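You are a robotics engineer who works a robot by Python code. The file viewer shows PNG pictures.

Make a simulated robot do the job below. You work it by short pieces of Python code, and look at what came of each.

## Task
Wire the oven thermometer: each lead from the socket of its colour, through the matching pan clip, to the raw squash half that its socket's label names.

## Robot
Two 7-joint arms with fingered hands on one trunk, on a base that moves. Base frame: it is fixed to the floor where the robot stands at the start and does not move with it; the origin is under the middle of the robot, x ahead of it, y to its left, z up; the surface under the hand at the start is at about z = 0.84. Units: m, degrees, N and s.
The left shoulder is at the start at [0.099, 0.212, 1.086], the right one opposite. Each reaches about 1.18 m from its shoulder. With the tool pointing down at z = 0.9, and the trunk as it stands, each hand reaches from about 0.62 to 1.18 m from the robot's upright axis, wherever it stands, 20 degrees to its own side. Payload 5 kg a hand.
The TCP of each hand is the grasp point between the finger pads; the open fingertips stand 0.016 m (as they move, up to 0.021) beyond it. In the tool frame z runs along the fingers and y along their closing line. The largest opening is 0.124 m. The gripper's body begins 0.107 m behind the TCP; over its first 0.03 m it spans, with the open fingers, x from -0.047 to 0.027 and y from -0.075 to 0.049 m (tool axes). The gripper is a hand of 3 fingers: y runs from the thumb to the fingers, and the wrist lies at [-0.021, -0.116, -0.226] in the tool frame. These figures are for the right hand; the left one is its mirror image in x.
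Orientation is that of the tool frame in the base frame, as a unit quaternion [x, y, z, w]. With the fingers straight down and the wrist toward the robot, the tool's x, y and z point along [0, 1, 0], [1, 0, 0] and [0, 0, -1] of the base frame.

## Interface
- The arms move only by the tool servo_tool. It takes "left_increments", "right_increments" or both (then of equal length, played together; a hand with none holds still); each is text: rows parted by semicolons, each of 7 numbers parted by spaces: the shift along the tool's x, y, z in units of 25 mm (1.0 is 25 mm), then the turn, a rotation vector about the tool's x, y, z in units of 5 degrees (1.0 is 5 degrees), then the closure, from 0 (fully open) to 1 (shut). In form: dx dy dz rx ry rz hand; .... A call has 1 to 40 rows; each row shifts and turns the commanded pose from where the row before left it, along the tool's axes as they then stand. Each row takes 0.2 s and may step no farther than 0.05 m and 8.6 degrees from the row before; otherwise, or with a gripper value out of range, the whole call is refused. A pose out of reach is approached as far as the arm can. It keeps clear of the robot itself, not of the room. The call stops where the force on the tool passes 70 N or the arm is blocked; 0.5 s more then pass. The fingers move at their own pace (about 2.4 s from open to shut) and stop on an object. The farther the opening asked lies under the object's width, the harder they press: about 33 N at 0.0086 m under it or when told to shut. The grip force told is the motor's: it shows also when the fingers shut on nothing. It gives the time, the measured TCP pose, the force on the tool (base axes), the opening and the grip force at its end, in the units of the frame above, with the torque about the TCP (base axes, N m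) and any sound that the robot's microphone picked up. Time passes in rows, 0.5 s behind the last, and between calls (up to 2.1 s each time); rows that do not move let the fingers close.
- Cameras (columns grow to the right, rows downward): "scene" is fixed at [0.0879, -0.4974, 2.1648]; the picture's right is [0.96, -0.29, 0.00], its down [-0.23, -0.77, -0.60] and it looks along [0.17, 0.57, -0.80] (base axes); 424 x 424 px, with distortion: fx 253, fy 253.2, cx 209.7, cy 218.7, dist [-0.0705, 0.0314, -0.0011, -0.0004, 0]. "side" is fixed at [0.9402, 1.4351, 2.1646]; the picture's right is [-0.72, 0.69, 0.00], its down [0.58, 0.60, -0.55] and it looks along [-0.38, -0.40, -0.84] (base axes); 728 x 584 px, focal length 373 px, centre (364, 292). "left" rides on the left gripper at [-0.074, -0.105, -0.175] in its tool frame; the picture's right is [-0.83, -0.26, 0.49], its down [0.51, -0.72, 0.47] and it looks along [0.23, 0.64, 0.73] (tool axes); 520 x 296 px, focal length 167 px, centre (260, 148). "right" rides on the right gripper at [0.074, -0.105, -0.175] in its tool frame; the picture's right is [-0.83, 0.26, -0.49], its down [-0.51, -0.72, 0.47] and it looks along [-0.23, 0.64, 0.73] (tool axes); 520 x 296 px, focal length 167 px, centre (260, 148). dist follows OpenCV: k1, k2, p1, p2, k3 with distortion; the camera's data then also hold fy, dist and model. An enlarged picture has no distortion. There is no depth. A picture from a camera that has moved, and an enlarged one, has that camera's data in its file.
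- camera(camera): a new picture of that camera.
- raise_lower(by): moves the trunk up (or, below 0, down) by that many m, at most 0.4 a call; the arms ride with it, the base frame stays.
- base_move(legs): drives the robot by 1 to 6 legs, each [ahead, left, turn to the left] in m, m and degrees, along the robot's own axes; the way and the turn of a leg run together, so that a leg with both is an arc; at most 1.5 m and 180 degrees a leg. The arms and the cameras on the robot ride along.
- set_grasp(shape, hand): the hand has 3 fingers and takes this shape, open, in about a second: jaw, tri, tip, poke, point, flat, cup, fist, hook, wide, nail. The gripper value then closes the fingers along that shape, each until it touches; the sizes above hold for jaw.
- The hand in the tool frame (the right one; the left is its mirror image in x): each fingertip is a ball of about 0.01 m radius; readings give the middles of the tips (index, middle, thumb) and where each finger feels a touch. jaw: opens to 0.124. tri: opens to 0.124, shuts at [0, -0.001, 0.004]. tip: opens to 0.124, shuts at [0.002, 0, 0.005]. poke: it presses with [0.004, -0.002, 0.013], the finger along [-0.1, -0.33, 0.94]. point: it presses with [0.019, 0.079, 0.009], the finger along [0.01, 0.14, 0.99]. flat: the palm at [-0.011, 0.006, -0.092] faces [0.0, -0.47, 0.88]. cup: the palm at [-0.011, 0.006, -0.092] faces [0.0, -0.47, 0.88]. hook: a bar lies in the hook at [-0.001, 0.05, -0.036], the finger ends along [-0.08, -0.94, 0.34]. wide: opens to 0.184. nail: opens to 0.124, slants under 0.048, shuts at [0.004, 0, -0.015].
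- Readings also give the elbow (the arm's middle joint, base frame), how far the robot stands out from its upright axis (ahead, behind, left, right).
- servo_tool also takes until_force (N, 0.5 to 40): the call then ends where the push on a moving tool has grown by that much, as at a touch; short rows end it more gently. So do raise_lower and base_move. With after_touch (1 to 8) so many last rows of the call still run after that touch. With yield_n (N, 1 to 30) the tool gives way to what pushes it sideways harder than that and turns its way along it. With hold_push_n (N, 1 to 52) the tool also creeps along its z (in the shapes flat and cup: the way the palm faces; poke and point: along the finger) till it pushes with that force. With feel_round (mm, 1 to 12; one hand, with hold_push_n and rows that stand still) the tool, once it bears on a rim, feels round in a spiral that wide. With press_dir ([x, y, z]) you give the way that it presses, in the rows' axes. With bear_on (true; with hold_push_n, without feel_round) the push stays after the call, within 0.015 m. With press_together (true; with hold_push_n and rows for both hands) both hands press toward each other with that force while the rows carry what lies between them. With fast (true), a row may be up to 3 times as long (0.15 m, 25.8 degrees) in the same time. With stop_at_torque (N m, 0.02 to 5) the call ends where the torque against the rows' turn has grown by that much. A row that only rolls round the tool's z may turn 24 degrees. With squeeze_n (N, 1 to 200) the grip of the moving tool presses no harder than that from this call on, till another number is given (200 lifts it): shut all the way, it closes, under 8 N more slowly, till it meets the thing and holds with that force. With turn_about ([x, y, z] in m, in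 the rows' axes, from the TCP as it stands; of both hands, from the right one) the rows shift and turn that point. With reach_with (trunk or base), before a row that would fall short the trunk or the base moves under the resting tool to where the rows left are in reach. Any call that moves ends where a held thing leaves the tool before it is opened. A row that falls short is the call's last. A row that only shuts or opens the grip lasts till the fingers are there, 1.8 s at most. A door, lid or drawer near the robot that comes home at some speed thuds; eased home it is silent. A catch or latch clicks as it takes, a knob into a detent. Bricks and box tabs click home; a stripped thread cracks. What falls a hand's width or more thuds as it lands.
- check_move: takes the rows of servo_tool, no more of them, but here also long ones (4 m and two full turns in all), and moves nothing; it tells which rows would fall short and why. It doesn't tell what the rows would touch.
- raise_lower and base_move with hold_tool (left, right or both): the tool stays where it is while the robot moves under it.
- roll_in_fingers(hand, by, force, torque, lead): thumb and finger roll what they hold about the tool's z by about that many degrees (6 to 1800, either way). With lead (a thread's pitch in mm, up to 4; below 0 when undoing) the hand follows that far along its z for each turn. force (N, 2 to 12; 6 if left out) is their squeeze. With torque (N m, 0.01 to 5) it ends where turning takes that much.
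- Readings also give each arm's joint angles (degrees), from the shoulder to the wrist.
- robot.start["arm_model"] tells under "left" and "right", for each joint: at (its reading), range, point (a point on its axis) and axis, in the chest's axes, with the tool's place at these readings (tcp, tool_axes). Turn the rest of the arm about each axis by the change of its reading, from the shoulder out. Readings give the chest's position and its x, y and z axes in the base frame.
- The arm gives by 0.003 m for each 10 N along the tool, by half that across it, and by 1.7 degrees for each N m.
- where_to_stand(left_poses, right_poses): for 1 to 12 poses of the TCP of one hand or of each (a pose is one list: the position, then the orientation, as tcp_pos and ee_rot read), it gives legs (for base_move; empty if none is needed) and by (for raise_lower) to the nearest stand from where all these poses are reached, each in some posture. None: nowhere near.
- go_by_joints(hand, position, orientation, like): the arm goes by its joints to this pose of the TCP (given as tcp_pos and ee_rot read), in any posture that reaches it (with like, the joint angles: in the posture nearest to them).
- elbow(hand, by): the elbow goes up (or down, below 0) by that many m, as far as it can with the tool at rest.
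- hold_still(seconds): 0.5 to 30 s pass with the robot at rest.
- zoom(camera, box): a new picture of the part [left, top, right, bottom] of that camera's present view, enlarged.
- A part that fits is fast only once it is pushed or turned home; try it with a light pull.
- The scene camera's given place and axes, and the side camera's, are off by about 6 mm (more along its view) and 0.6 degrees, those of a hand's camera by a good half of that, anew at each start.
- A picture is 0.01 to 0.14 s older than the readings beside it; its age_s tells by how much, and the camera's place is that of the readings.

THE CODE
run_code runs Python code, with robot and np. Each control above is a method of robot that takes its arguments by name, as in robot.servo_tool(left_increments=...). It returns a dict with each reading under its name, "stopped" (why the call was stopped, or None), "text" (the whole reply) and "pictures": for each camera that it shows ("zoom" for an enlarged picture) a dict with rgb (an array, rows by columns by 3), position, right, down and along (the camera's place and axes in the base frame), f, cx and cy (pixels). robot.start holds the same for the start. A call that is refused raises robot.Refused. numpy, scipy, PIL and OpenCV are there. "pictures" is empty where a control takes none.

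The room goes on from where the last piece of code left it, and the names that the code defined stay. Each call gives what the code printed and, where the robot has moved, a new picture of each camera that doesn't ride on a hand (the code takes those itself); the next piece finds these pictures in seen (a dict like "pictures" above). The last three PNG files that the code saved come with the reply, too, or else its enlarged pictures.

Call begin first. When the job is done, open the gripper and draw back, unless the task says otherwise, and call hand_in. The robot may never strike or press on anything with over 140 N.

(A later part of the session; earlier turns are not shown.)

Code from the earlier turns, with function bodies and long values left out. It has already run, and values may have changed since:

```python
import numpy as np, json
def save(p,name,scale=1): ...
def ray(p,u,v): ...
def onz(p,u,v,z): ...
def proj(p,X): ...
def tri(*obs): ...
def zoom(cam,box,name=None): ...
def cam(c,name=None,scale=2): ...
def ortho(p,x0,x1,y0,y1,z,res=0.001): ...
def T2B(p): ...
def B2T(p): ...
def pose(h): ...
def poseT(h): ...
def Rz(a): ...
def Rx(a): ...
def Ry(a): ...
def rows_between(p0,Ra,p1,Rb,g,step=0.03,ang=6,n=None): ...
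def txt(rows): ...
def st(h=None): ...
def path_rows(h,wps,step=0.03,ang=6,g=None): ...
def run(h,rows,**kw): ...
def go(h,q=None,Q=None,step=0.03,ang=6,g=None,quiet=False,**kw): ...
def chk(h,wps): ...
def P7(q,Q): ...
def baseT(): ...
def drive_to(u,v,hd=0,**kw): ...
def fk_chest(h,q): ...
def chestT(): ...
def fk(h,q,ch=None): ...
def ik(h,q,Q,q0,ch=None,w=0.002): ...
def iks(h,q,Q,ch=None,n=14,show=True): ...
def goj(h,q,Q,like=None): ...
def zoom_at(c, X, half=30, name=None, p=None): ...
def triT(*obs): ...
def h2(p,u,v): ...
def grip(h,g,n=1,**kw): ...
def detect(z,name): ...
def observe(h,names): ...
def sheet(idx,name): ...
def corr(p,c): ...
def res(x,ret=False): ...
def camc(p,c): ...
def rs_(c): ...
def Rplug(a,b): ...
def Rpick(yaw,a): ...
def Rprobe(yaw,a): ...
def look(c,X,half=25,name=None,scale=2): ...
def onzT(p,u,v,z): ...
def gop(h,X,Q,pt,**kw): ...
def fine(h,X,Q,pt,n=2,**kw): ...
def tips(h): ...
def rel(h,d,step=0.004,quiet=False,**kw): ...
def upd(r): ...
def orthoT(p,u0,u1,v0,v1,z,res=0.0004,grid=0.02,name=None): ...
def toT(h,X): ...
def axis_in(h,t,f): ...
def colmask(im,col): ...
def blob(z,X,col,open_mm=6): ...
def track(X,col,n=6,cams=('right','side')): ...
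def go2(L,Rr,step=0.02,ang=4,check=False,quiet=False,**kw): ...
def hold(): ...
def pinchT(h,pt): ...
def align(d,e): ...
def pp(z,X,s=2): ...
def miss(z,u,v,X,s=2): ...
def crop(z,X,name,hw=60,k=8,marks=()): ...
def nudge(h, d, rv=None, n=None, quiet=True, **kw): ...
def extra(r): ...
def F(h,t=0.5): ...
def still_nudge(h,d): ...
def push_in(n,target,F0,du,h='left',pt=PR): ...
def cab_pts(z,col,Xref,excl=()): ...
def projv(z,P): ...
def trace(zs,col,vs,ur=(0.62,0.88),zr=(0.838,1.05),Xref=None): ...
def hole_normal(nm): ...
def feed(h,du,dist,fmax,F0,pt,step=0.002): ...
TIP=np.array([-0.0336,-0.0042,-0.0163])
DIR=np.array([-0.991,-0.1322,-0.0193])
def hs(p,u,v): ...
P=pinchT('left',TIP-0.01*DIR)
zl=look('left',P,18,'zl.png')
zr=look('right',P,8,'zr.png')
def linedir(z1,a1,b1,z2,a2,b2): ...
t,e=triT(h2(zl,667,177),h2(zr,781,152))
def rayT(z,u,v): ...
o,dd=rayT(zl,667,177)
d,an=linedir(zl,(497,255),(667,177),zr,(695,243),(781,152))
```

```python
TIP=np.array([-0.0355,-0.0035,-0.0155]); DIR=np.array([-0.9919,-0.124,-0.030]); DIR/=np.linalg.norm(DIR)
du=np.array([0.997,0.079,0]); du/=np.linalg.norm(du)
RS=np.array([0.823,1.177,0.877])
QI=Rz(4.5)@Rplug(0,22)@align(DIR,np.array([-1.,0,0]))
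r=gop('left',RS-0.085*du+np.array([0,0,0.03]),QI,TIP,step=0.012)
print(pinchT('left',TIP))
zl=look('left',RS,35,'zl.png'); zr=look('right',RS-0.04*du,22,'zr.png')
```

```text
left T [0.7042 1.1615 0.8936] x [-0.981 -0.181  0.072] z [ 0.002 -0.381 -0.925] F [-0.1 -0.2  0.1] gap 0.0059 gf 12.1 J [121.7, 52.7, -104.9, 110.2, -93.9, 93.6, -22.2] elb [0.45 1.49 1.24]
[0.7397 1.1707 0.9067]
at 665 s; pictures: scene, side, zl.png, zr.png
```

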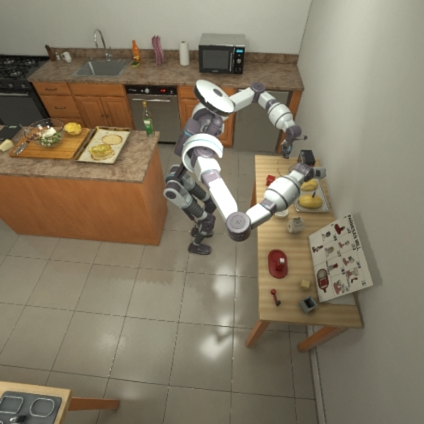

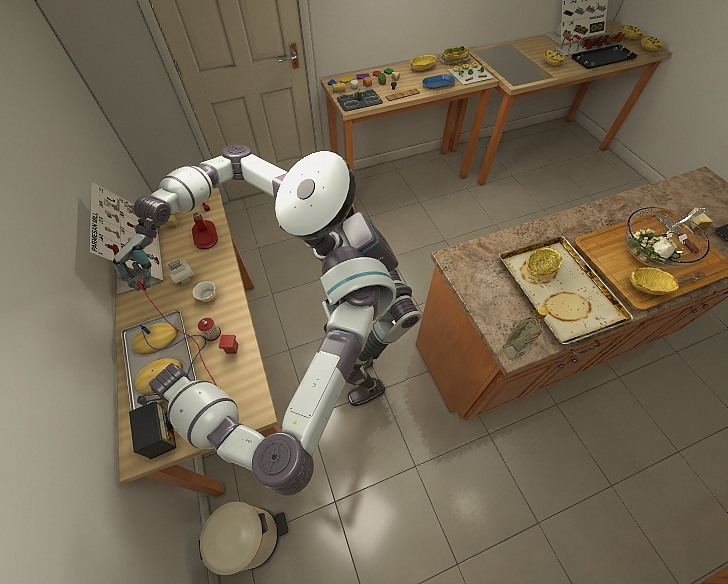

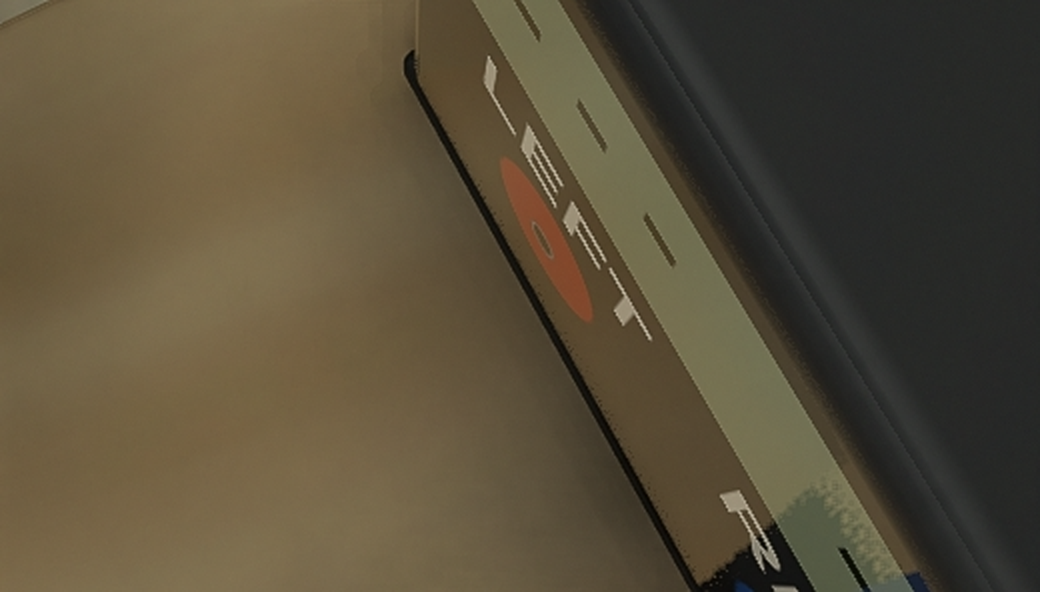

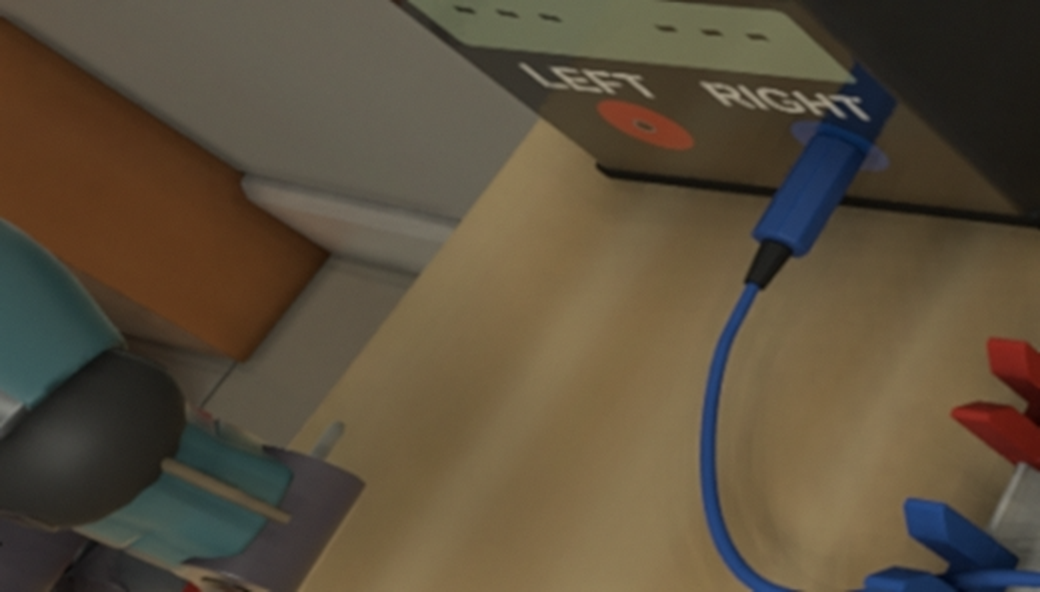

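```python
RSm,e=triT(h2(zl,542,240),h2(zr,645,126)); print(RSm,e)
zl2=look('left',pinchT('left',TIP-0.01*DIR),18,'zl2.png')
print(pp(zl2,pinchT('left',TIP)), pp(zr,pinchT('left',TIP)))
zlA,zrA=zl,zr
```

```text
[0.828  1.1798 0.8761] [0.0011, 0.0011]
[645.8 194. ] [318.5 424. ]
at 665 s; pictures: zl2.png
```

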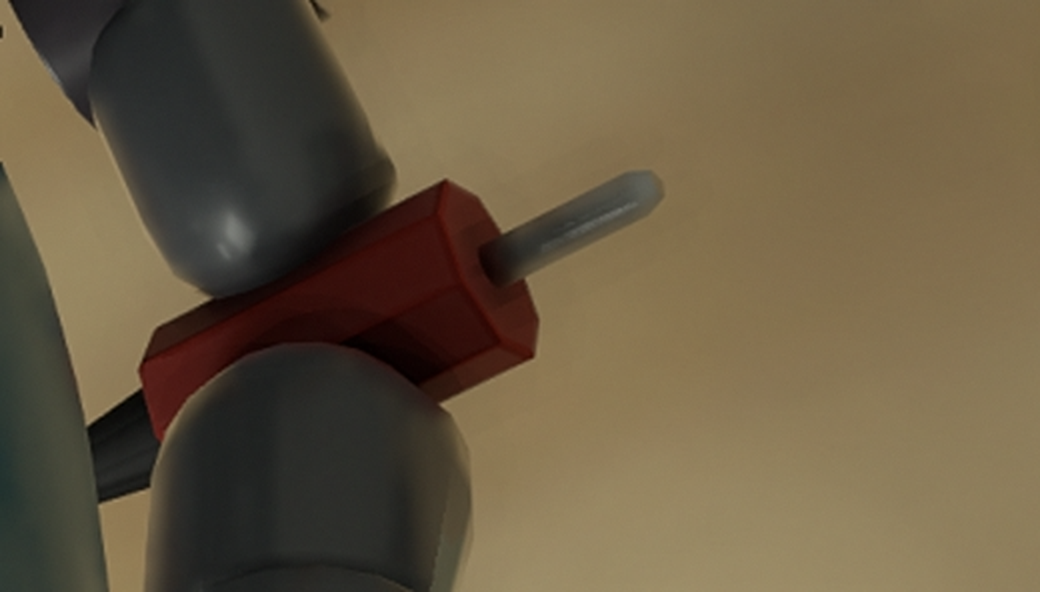

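```python
t,e=triT(h2(zl2,659,186),h2(zrA,339,426)); print(t,e,toT('left',t))
TIPm=toT('left',t)
TIP=0.5*(TIPm+TIP)
r=gop('left',RSm-0.04*du+np.array([0,0,0.012]),QI,TIPm,step=0.008)
r=gop('left',RSm-0.015*du,QI,TIPm,step=0.004)
print(pinchT('left',TIPm), tips('left'))
zl=look('left',RSm-0.012*du,22,'zl.png'); zr=look('right',RSm-0.015*du,10,'zr.png')
```

```text
[0.7404 1.171  0.9024] [0.001, 0.001] [-0.0366 -0.0017 -0.0117]
left T [0.7523 1.1665 0.8788] x [-0.981 -0.181  0.074] z [ 0.001 -0.381 -0.924] F [ 0.8  0.4 -0.6] gap 0.0059 gf 11.2 J [121.4, 49.1, -105.6, 101.9, -93.7, 92.1, -26.9] elb [0.47 1.46 1.23]
left T [0.7765 1.1692 0.8671] x [-0.981 -0.181  0.074] z [ 0.001 -0.381 -0.924] F [ 0.3 -0.4 -0.9] gap 0.0059 gf 12.0 J [120.2, 47.4, -105.4, 97.5, -94.2, 91.3, -29.3] elb [0.48 1.45 1.23]
[0.8127 1.1788 0.8758] [[0.7805 1.1867 0.8744]
 [0.7645 1.1916 0.9347]
 [0.7839 1.1625 0.8879]]
at 668 s; pictures: scene, side, zl.png, zr.png
```

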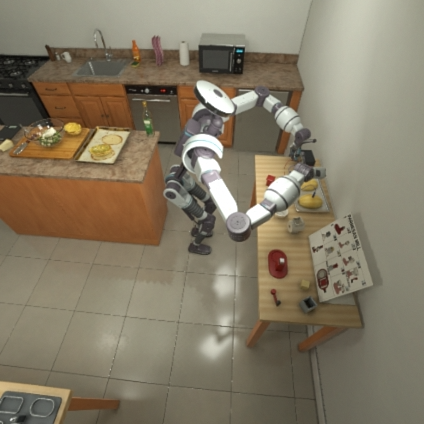

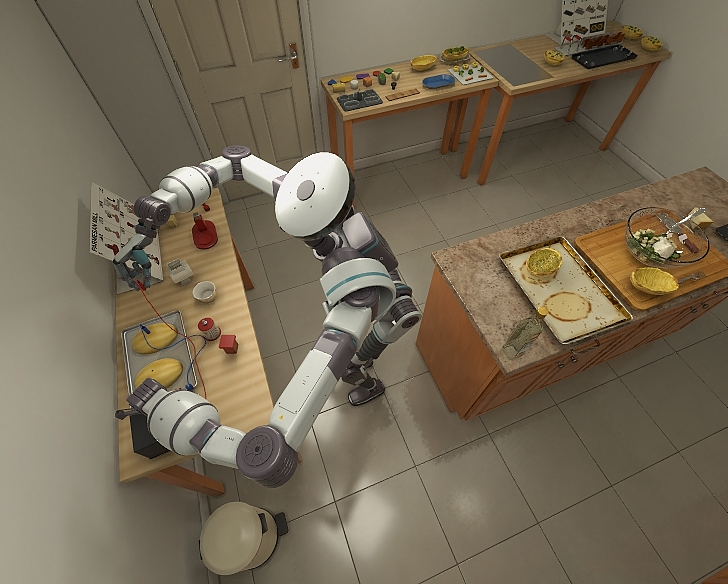

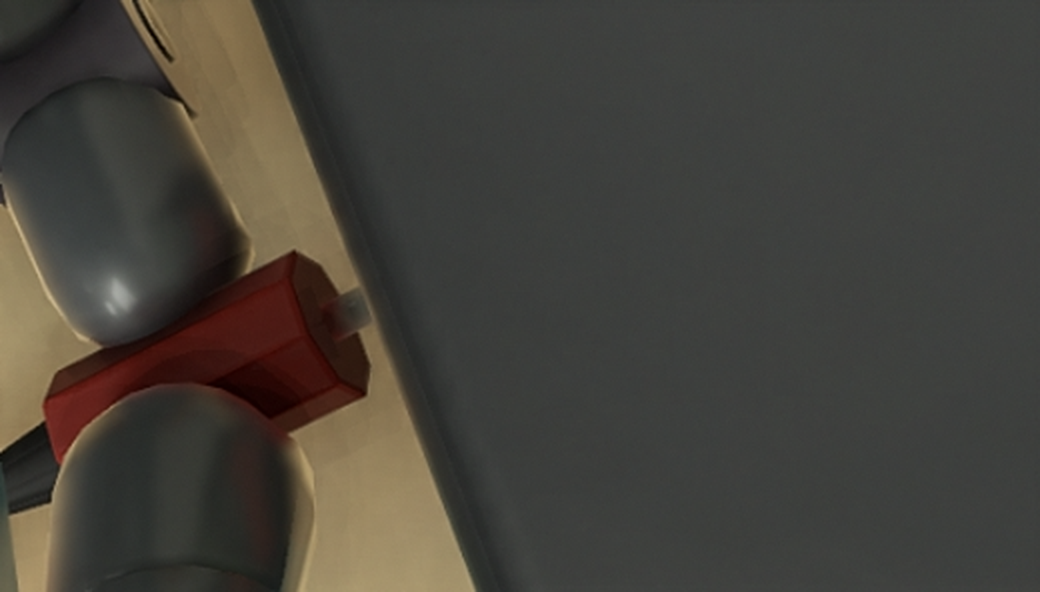

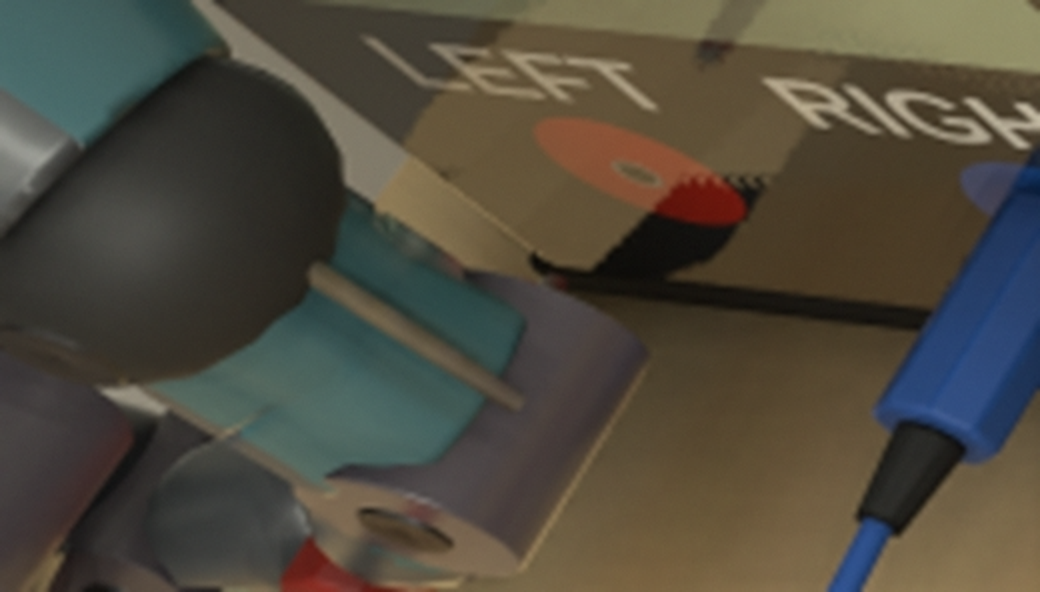

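```python
r=go('right',np.array([0.82,0.78,1.12]),Rprobe(14,48),step=0.012,ang=3)
zr=look('right',RSm-0.012*du,8,'zr.png'); a=cam('right','r.png')
print(B2T(np.array(zr['position'])), pp(zr,RSm), pp(zr,pinchT('left',TIPm)))
```

```text
right T [0.82   0.7788 1.1218] x [-0.182  0.721  0.669] z [-0.154  0.651 -0.743] F [-0.3  0.4  1.2] gap 0.0107 gf 10.2 J [102.3, 55.6, -62.6, 102.0, 96.2, -52.9, 41.1] elb [0.41 0.32 1.16]
[0.7259 0.6912 1.299 ] [630.8 215.2] [518.  326.9]
at 671 s; pictures: scene, side, zr.png, r.png
```

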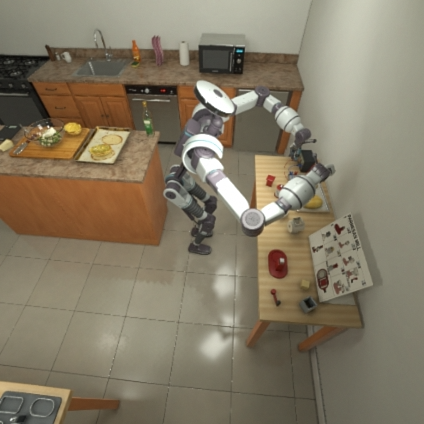

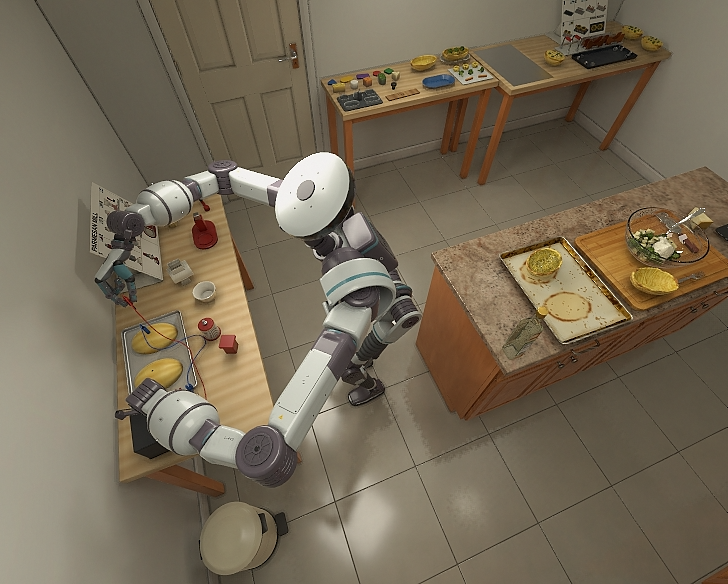

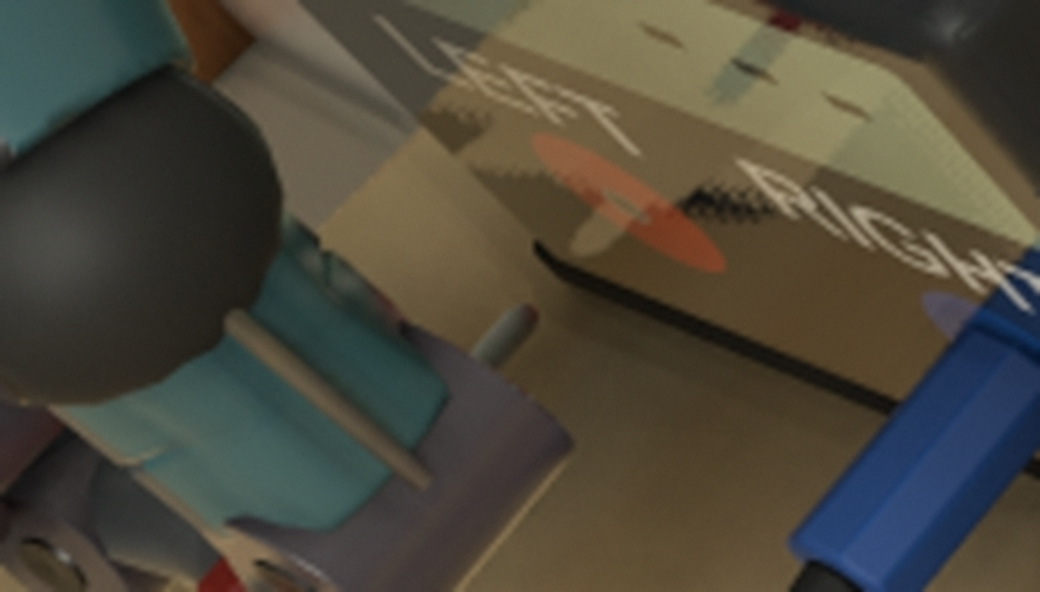

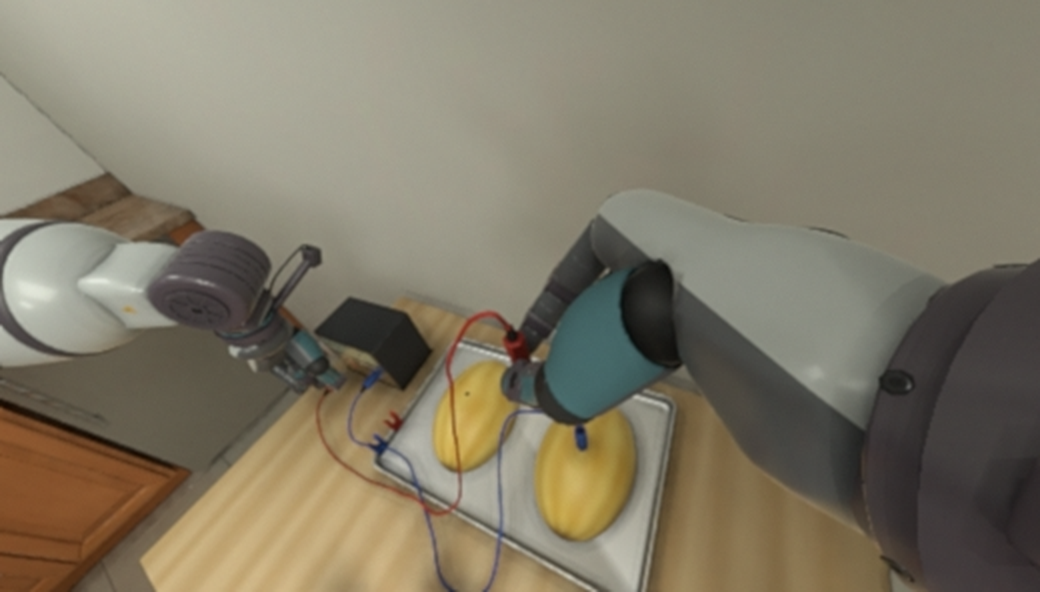

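```python
F0=F('left',1.0); print(F0)
r=gop('left',RSm-0.004*du,QI,TIPm,step=0.002)
print(pinchT('left',TIPm), F('left')-F0)
zr=look('right',RSm-0.004*du,8,'zr.png')
crop(zr,RSm-0.002*du,'c.png',hw=60,k=8)
```

```text
[ 0.3317  0.2449 -0.7   ]
left T [0.788  1.1697 0.8661] x [-0.981 -0.182  0.073] z [-0.001 -0.37  -0.929] F [-0.3 -0.1 -1. ] gap 0.0059 gf 12.2 J [120.0, 46.2, -105.4, 95.5, -94.4, 91.5, -30.2] elb [0.48 1.45 1.23]
[0.8242 1.1792 0.8749] [-0.2667  0.6472  0.4   ]
at 674 s; pictures: scene, side, zr.png, c.png
```

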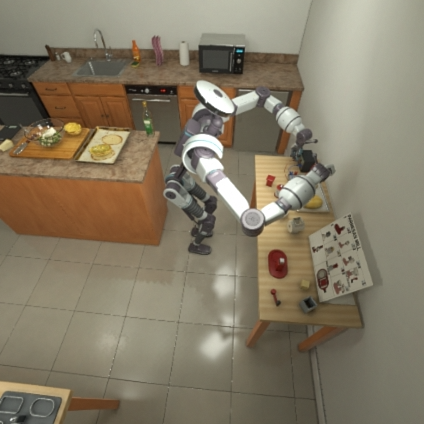

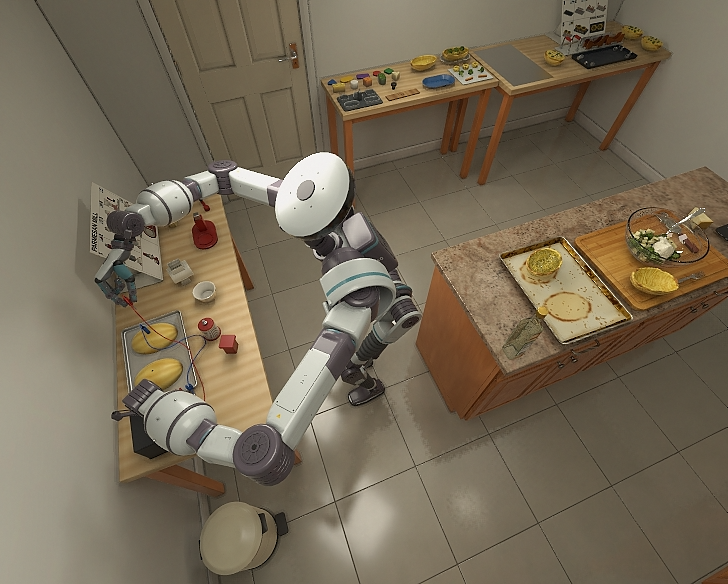

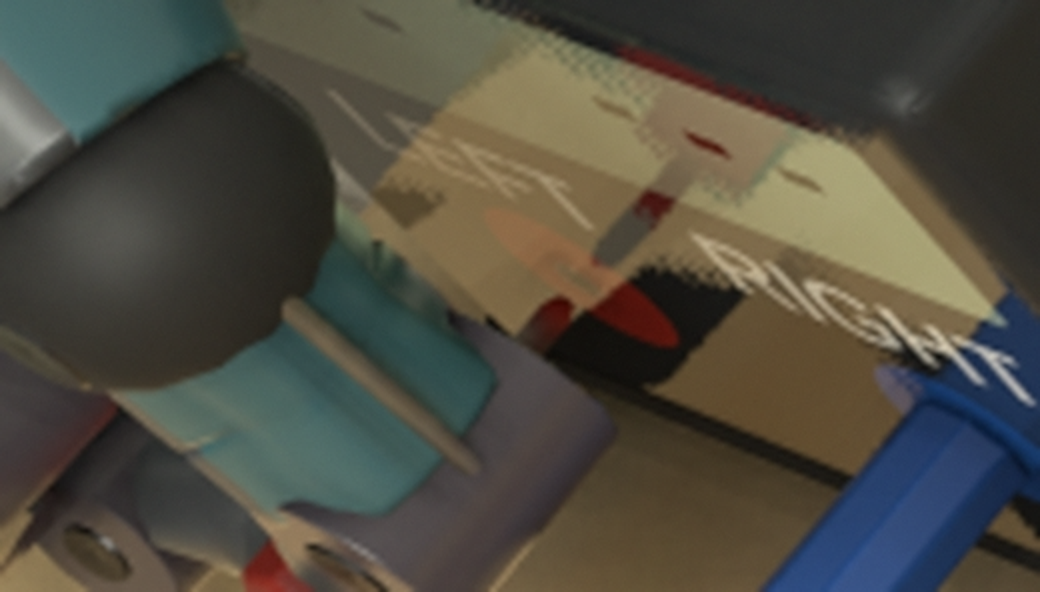

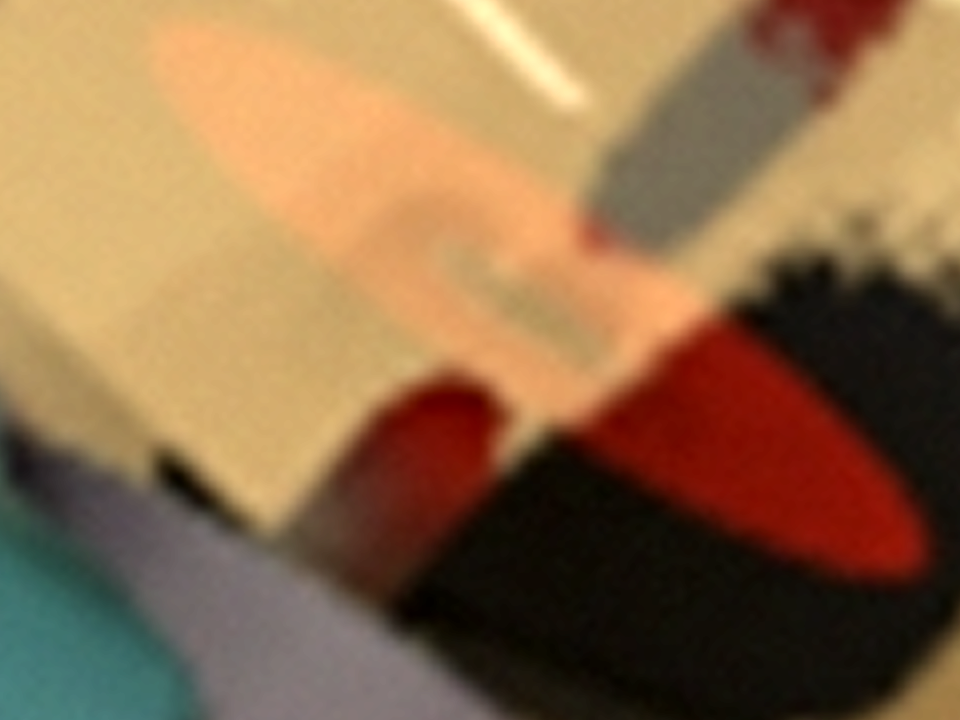

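```python
p0=pinchT('left',TIPm)
out=feed('left',du,0.011,4.5,F0,TIPm,step=0.0015)
print(pinchT('left',TIPm)-p0)
zr=look('right',RSm-0.004*du,8,'zr.png'); zl=look('left',RSm-0.015*du,22,'zl.png')
```

```text
0 [-0.4 -0.5  0.8] [ 1.2  0.3 -1.2] 0.0058
1 [-3.  -0.9  0.4] [ 2.4  0.7 -0.2] 0.0063
2 [-2.6 -0.6  1.3] [ 2.7  0.7 -0.1] 0.0064
3 [-5.1  0.8  1.1] [3.3 1.4 0. ] 0.0064
[0.0033 0.0015 0.    ]
at 679 s; pictures: scene, side, zr.png, zl.png
```

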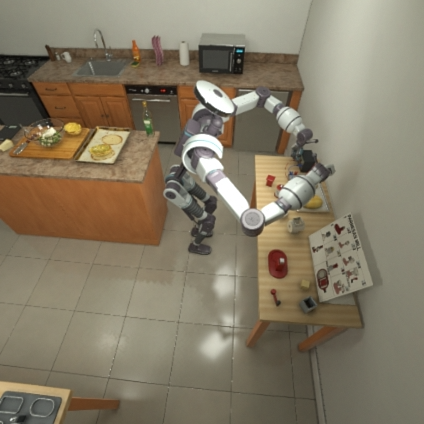

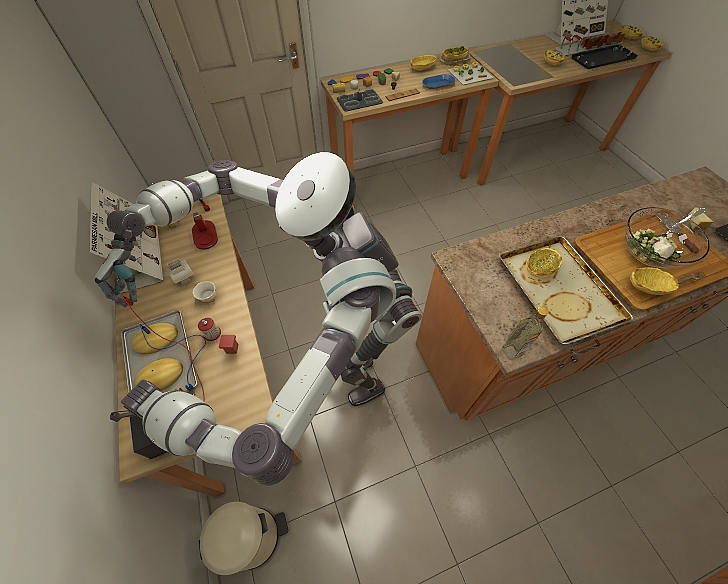

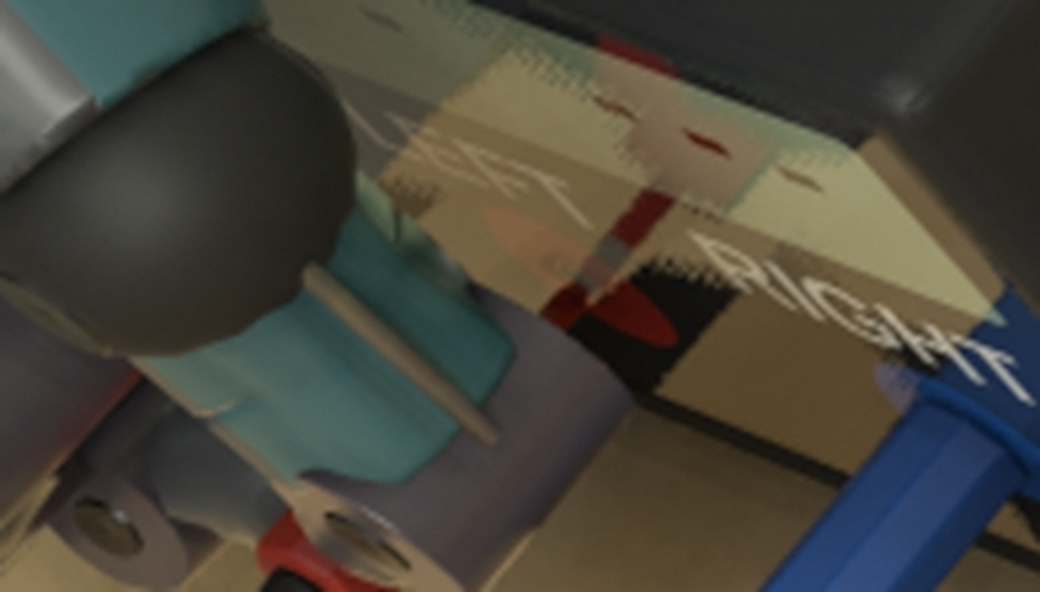

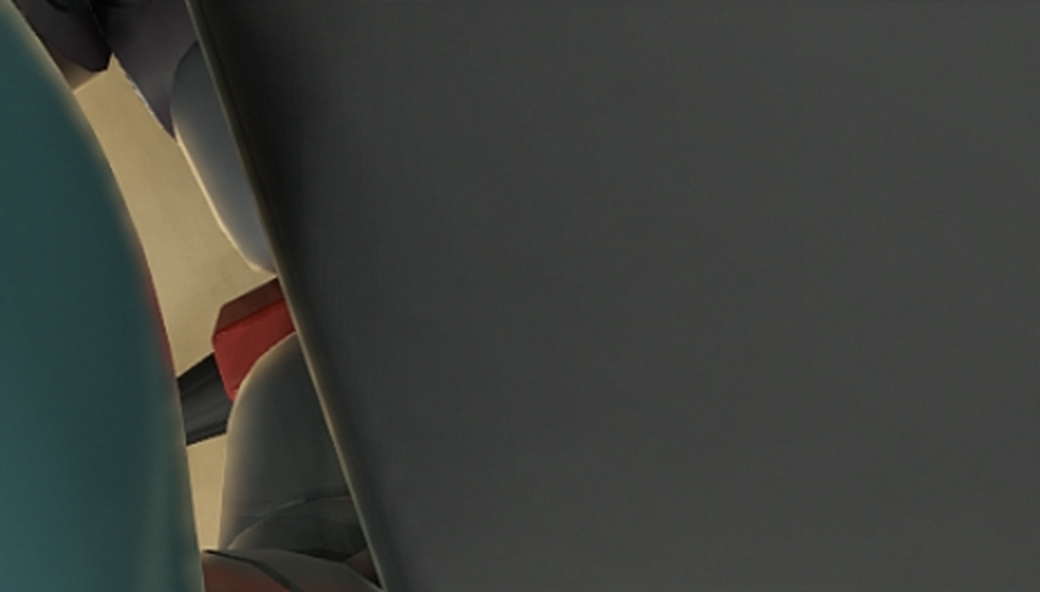

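```python
crop(zr,RSm-0.002*du,'c.png',hw=60,k=8)
print(F('left',1.0)-F0)
```

```text
[-6.152   0.4928  0.9   ]
at 680 s; pictures: scene, side, c.png
```

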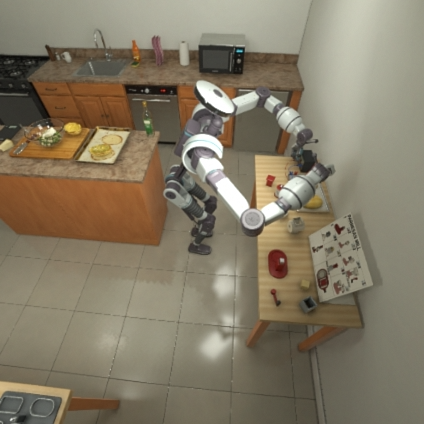

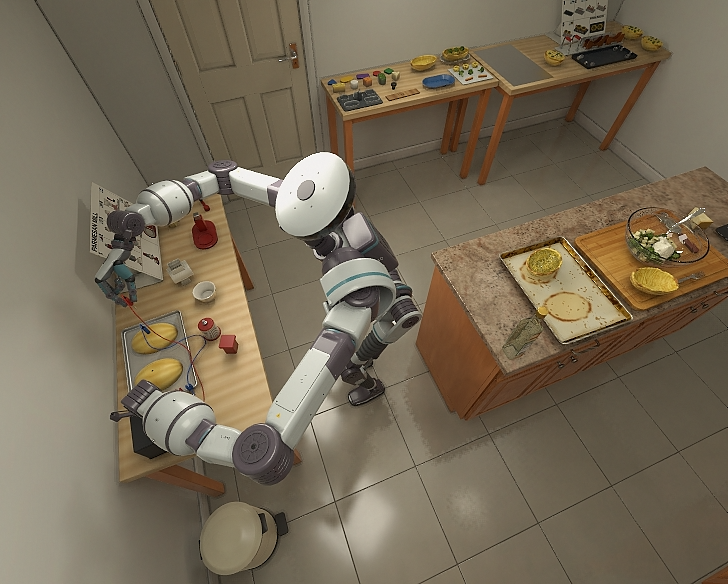

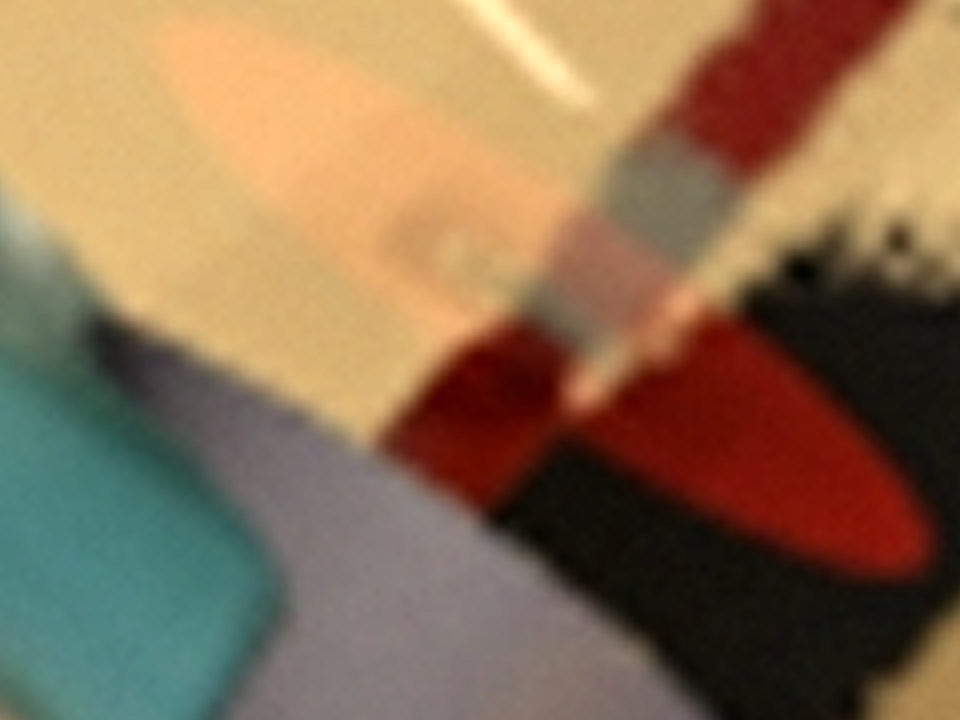

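```python
r=nudge('left',-0.003*du+np.array([0,-0.0005,0.0013]),n=2)
print(pinchT('left',TIPm), F('left')-F0)
zr=look('right',RSm-0.004*du,8,'zr.png')
crop(zr,RSm-0.002*du,'c.png',hw=60,k=8)
```

```text
left moved [-1.8 -2.2  2.1] F [-0.2 -0.5 -0.6] gap 0.0065 []
[0.8256 1.1786 0.877 ] [-0.3861 -0.3754  0.8   ]
at 681 s; pictures: scene, side, zr.png, c.png
```

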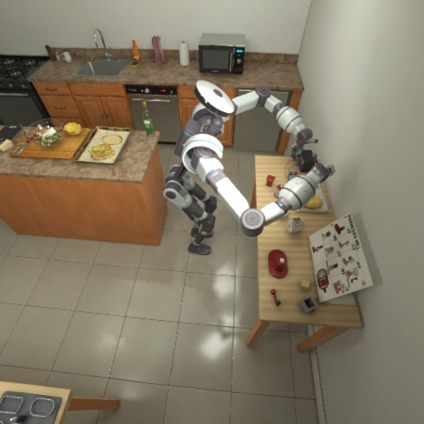

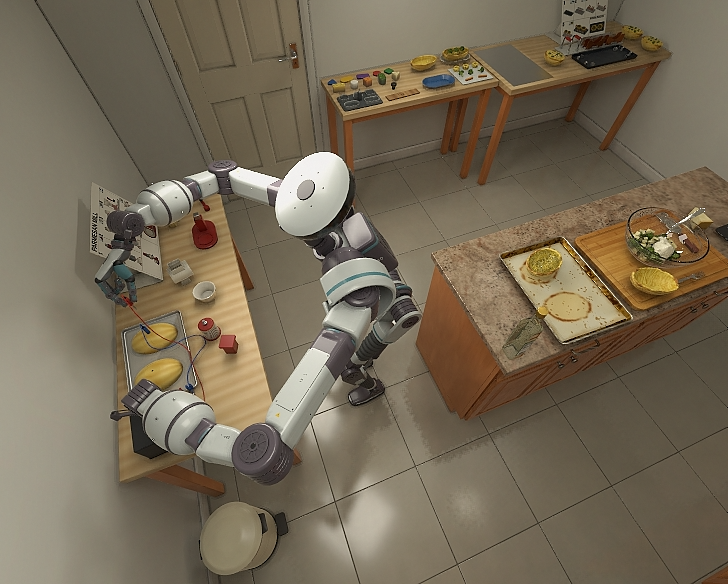

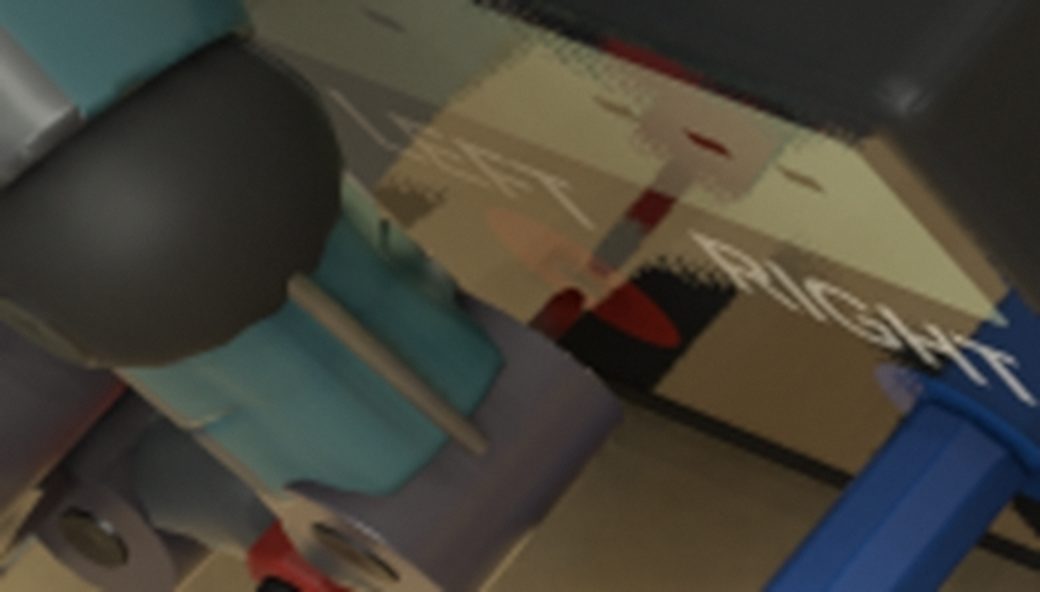

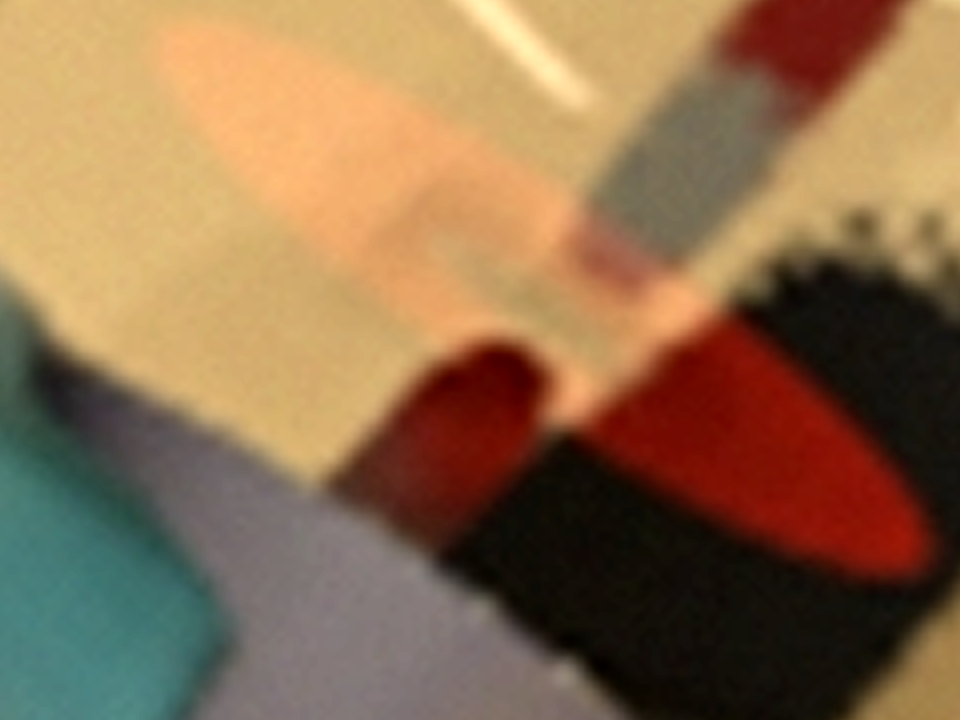

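```python
p0=pinchT('left',TIPm)
out=feed('left',du,0.009,4.5,F0,TIPm,step=0.0015)
print(pinchT('left',TIPm))
zr=look('right',RSm-0.004*du,8,'zr.png'); crop(zr,RSm-0.002*du,'c.png',hw=60,k=8)
```

```text
0 [ 0.6 -0.1  0.9] [ 1.6  0.5 -1.6] 0.0062
1 [0.2 0.2 0.1] [ 4.6  0.6 -0.4] 0.0062
2 [-2.4  1.1  1.6] [ 3.8  1.3 -0.4] 0.0062
3 [-3.2  0.1  0.8] [ 5.3  1.6 -1. ] 0.0061
4 [-4.2 -1.   0.5] [ 5.3  1.6 -1. ] 0.0061
5 [-2.5  0.5  0.6] [ 5.8  1.4 -0.4] 0.0058
6 [-5.4  0.5  1.8] [ 6.1  1.4 -0.4] 0.0058
[0.8318 1.18   0.8766]
at 688 s; pictures: scene, side, zr.png, c.png
```

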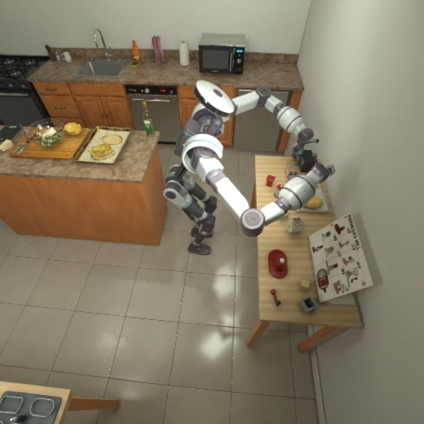

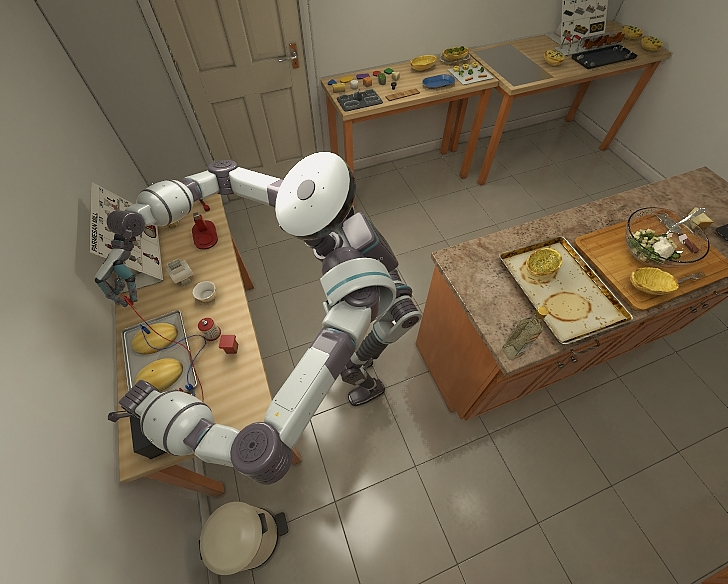

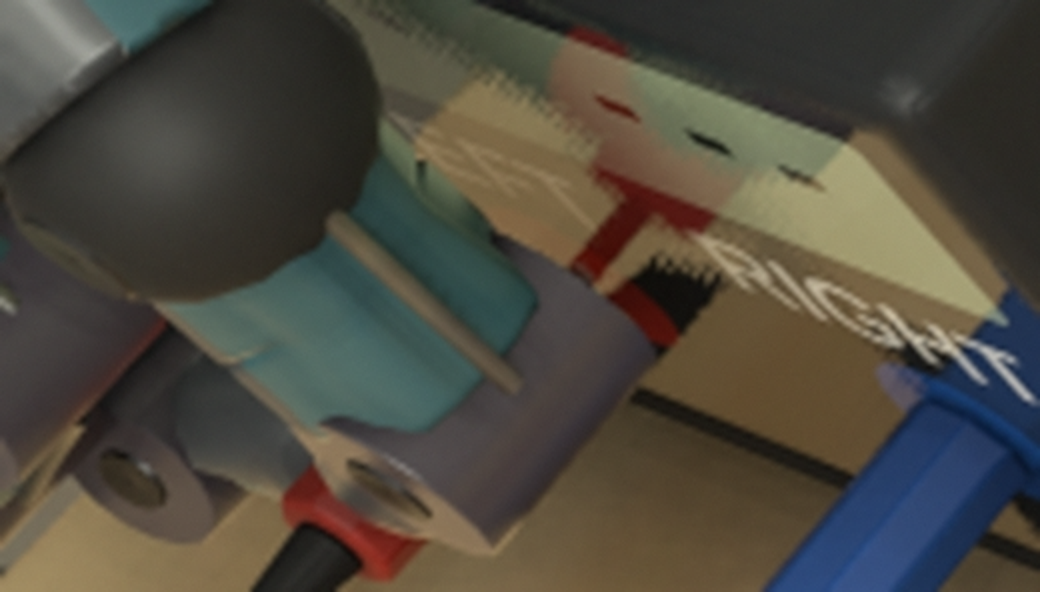

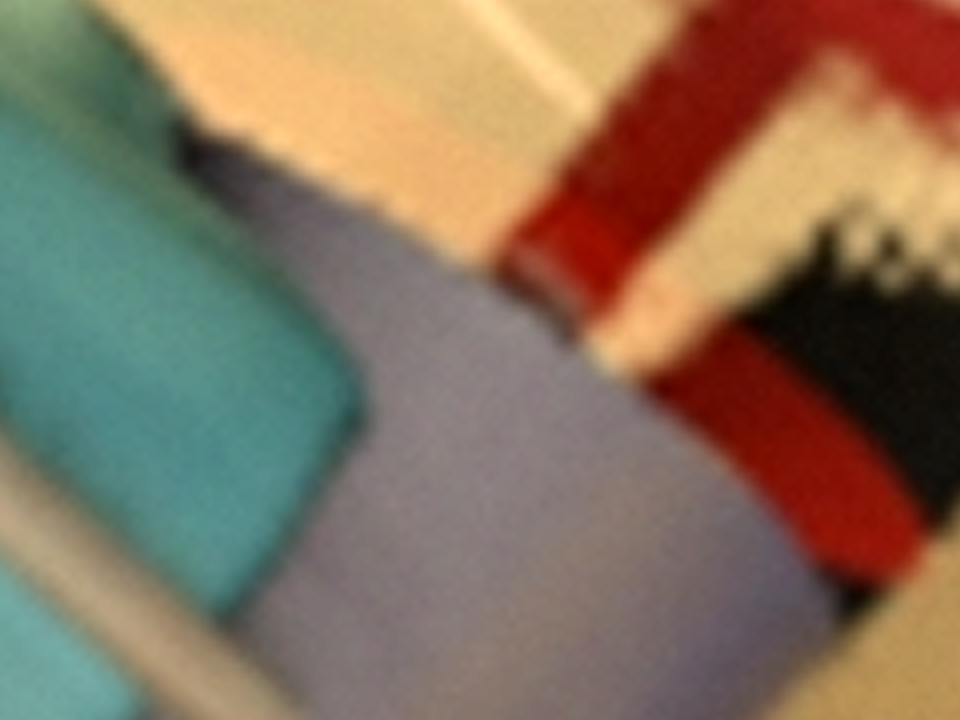

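```python
out=feed('left',du,0.005,6.8,F0,TIPm,step=0.0015)
print(pinchT('left',TIPm), F('left',1.0)-F0)
zr=look('right',RSm-0.004*du,8,'zr.png')
```

```text
0 [-6.4 -0.6  0.3] [1.5 0.7 0.6] 0.0059
1 [-5.6  1.6  0.7] [1.8 0.3 0.3] 0.0059
2 [-5.2  0.7  0.6] [2.8 0.7 0.7] 0.0059
3 [-5.2 -0.5 -0.2] [4.  0.8 0.7] 0.0058
4 [-6.8  0.1  0.6] [4.1 0.8 0.4] 0.0056
5 [-7.1 -0.   0.1] [4.8 1.8 1.3] 0.0056
[0.8365 1.1817 0.8779] [-7.0434 -1.2807 -0.3   ]
at 695 s; pictures: scene, side, zr.png
```

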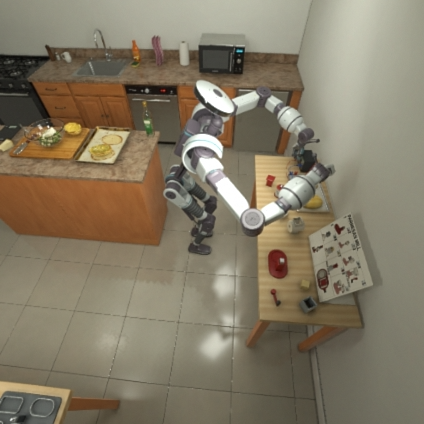

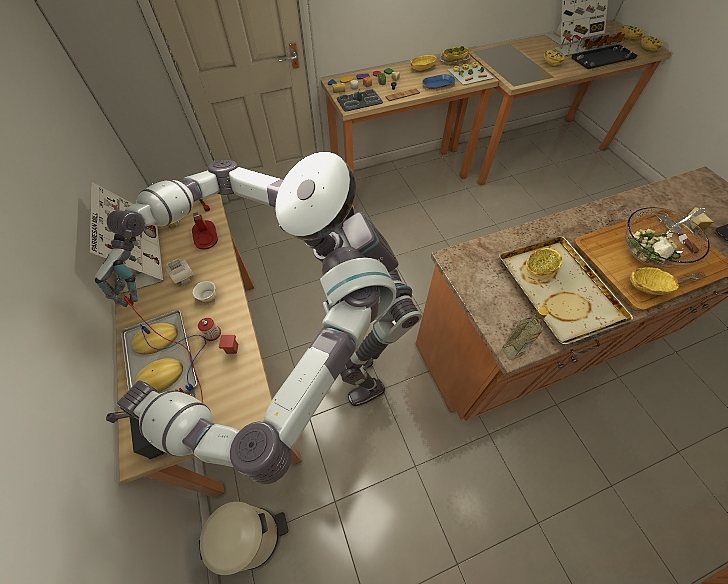

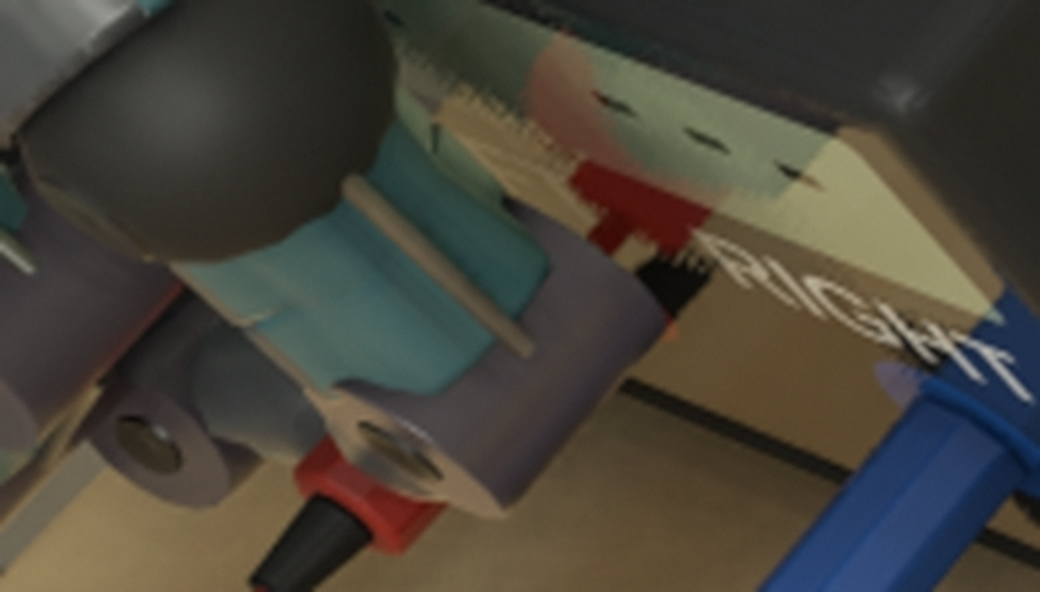

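```python
import cv2
def gray(z): return cv2.cvtColor(np.ascontiguousarray(z['rgb']),cv2.COLOR_RGB2GRAY).astype(np.float32)
def shift_of(z0,z1,box):
    x0,y0,x1,y1=box; T=gray(z0)[y0:y1,x0:x1]; m=25
    Y0=max(0,y0-m);X0=max(0,x0-m)
    I=gray(z1)[Y0:y1+m,X0:x1+m]; res=cv2.matchTemplate(I,T,cv2.TM_CCOEFF_NORMED); _,mx,_,loc=cv2.minMaxLoc(res)
    return loc[0]+X0-x0, loc[1]+Y0-y0, round(mx,2)
z0=zr
for i in range(4):
    r=still_nudge('left',0.001*du)
    f=F('left')-F0
    zr=look('right',RSm-0.004*du,8,'zr.png')
    sb=shift_of(z0,zr,(390,125,490,200)); sp=shift_of(z0,zr,(135,232,200,275))
    print(i,f.round(1),pinchT('left',TIPm),'box',sb,'plug',sp)
    if abs(sb[0])+abs(sb[1])>4 or -f[0]>10: break
```

```text
0 [-8.2 -1.2  1.1] [0.8369 1.1817 0.8779] box (1, -3, 0.98) plug (2, -3, 0.98)
1 [-8.7  0.1  1.3] [0.8387 1.1822 0.8771] box (2, -6, 0.93) plug (6, -9, 1.0)
at 698 s; pictures: scene, side, zr.png
```

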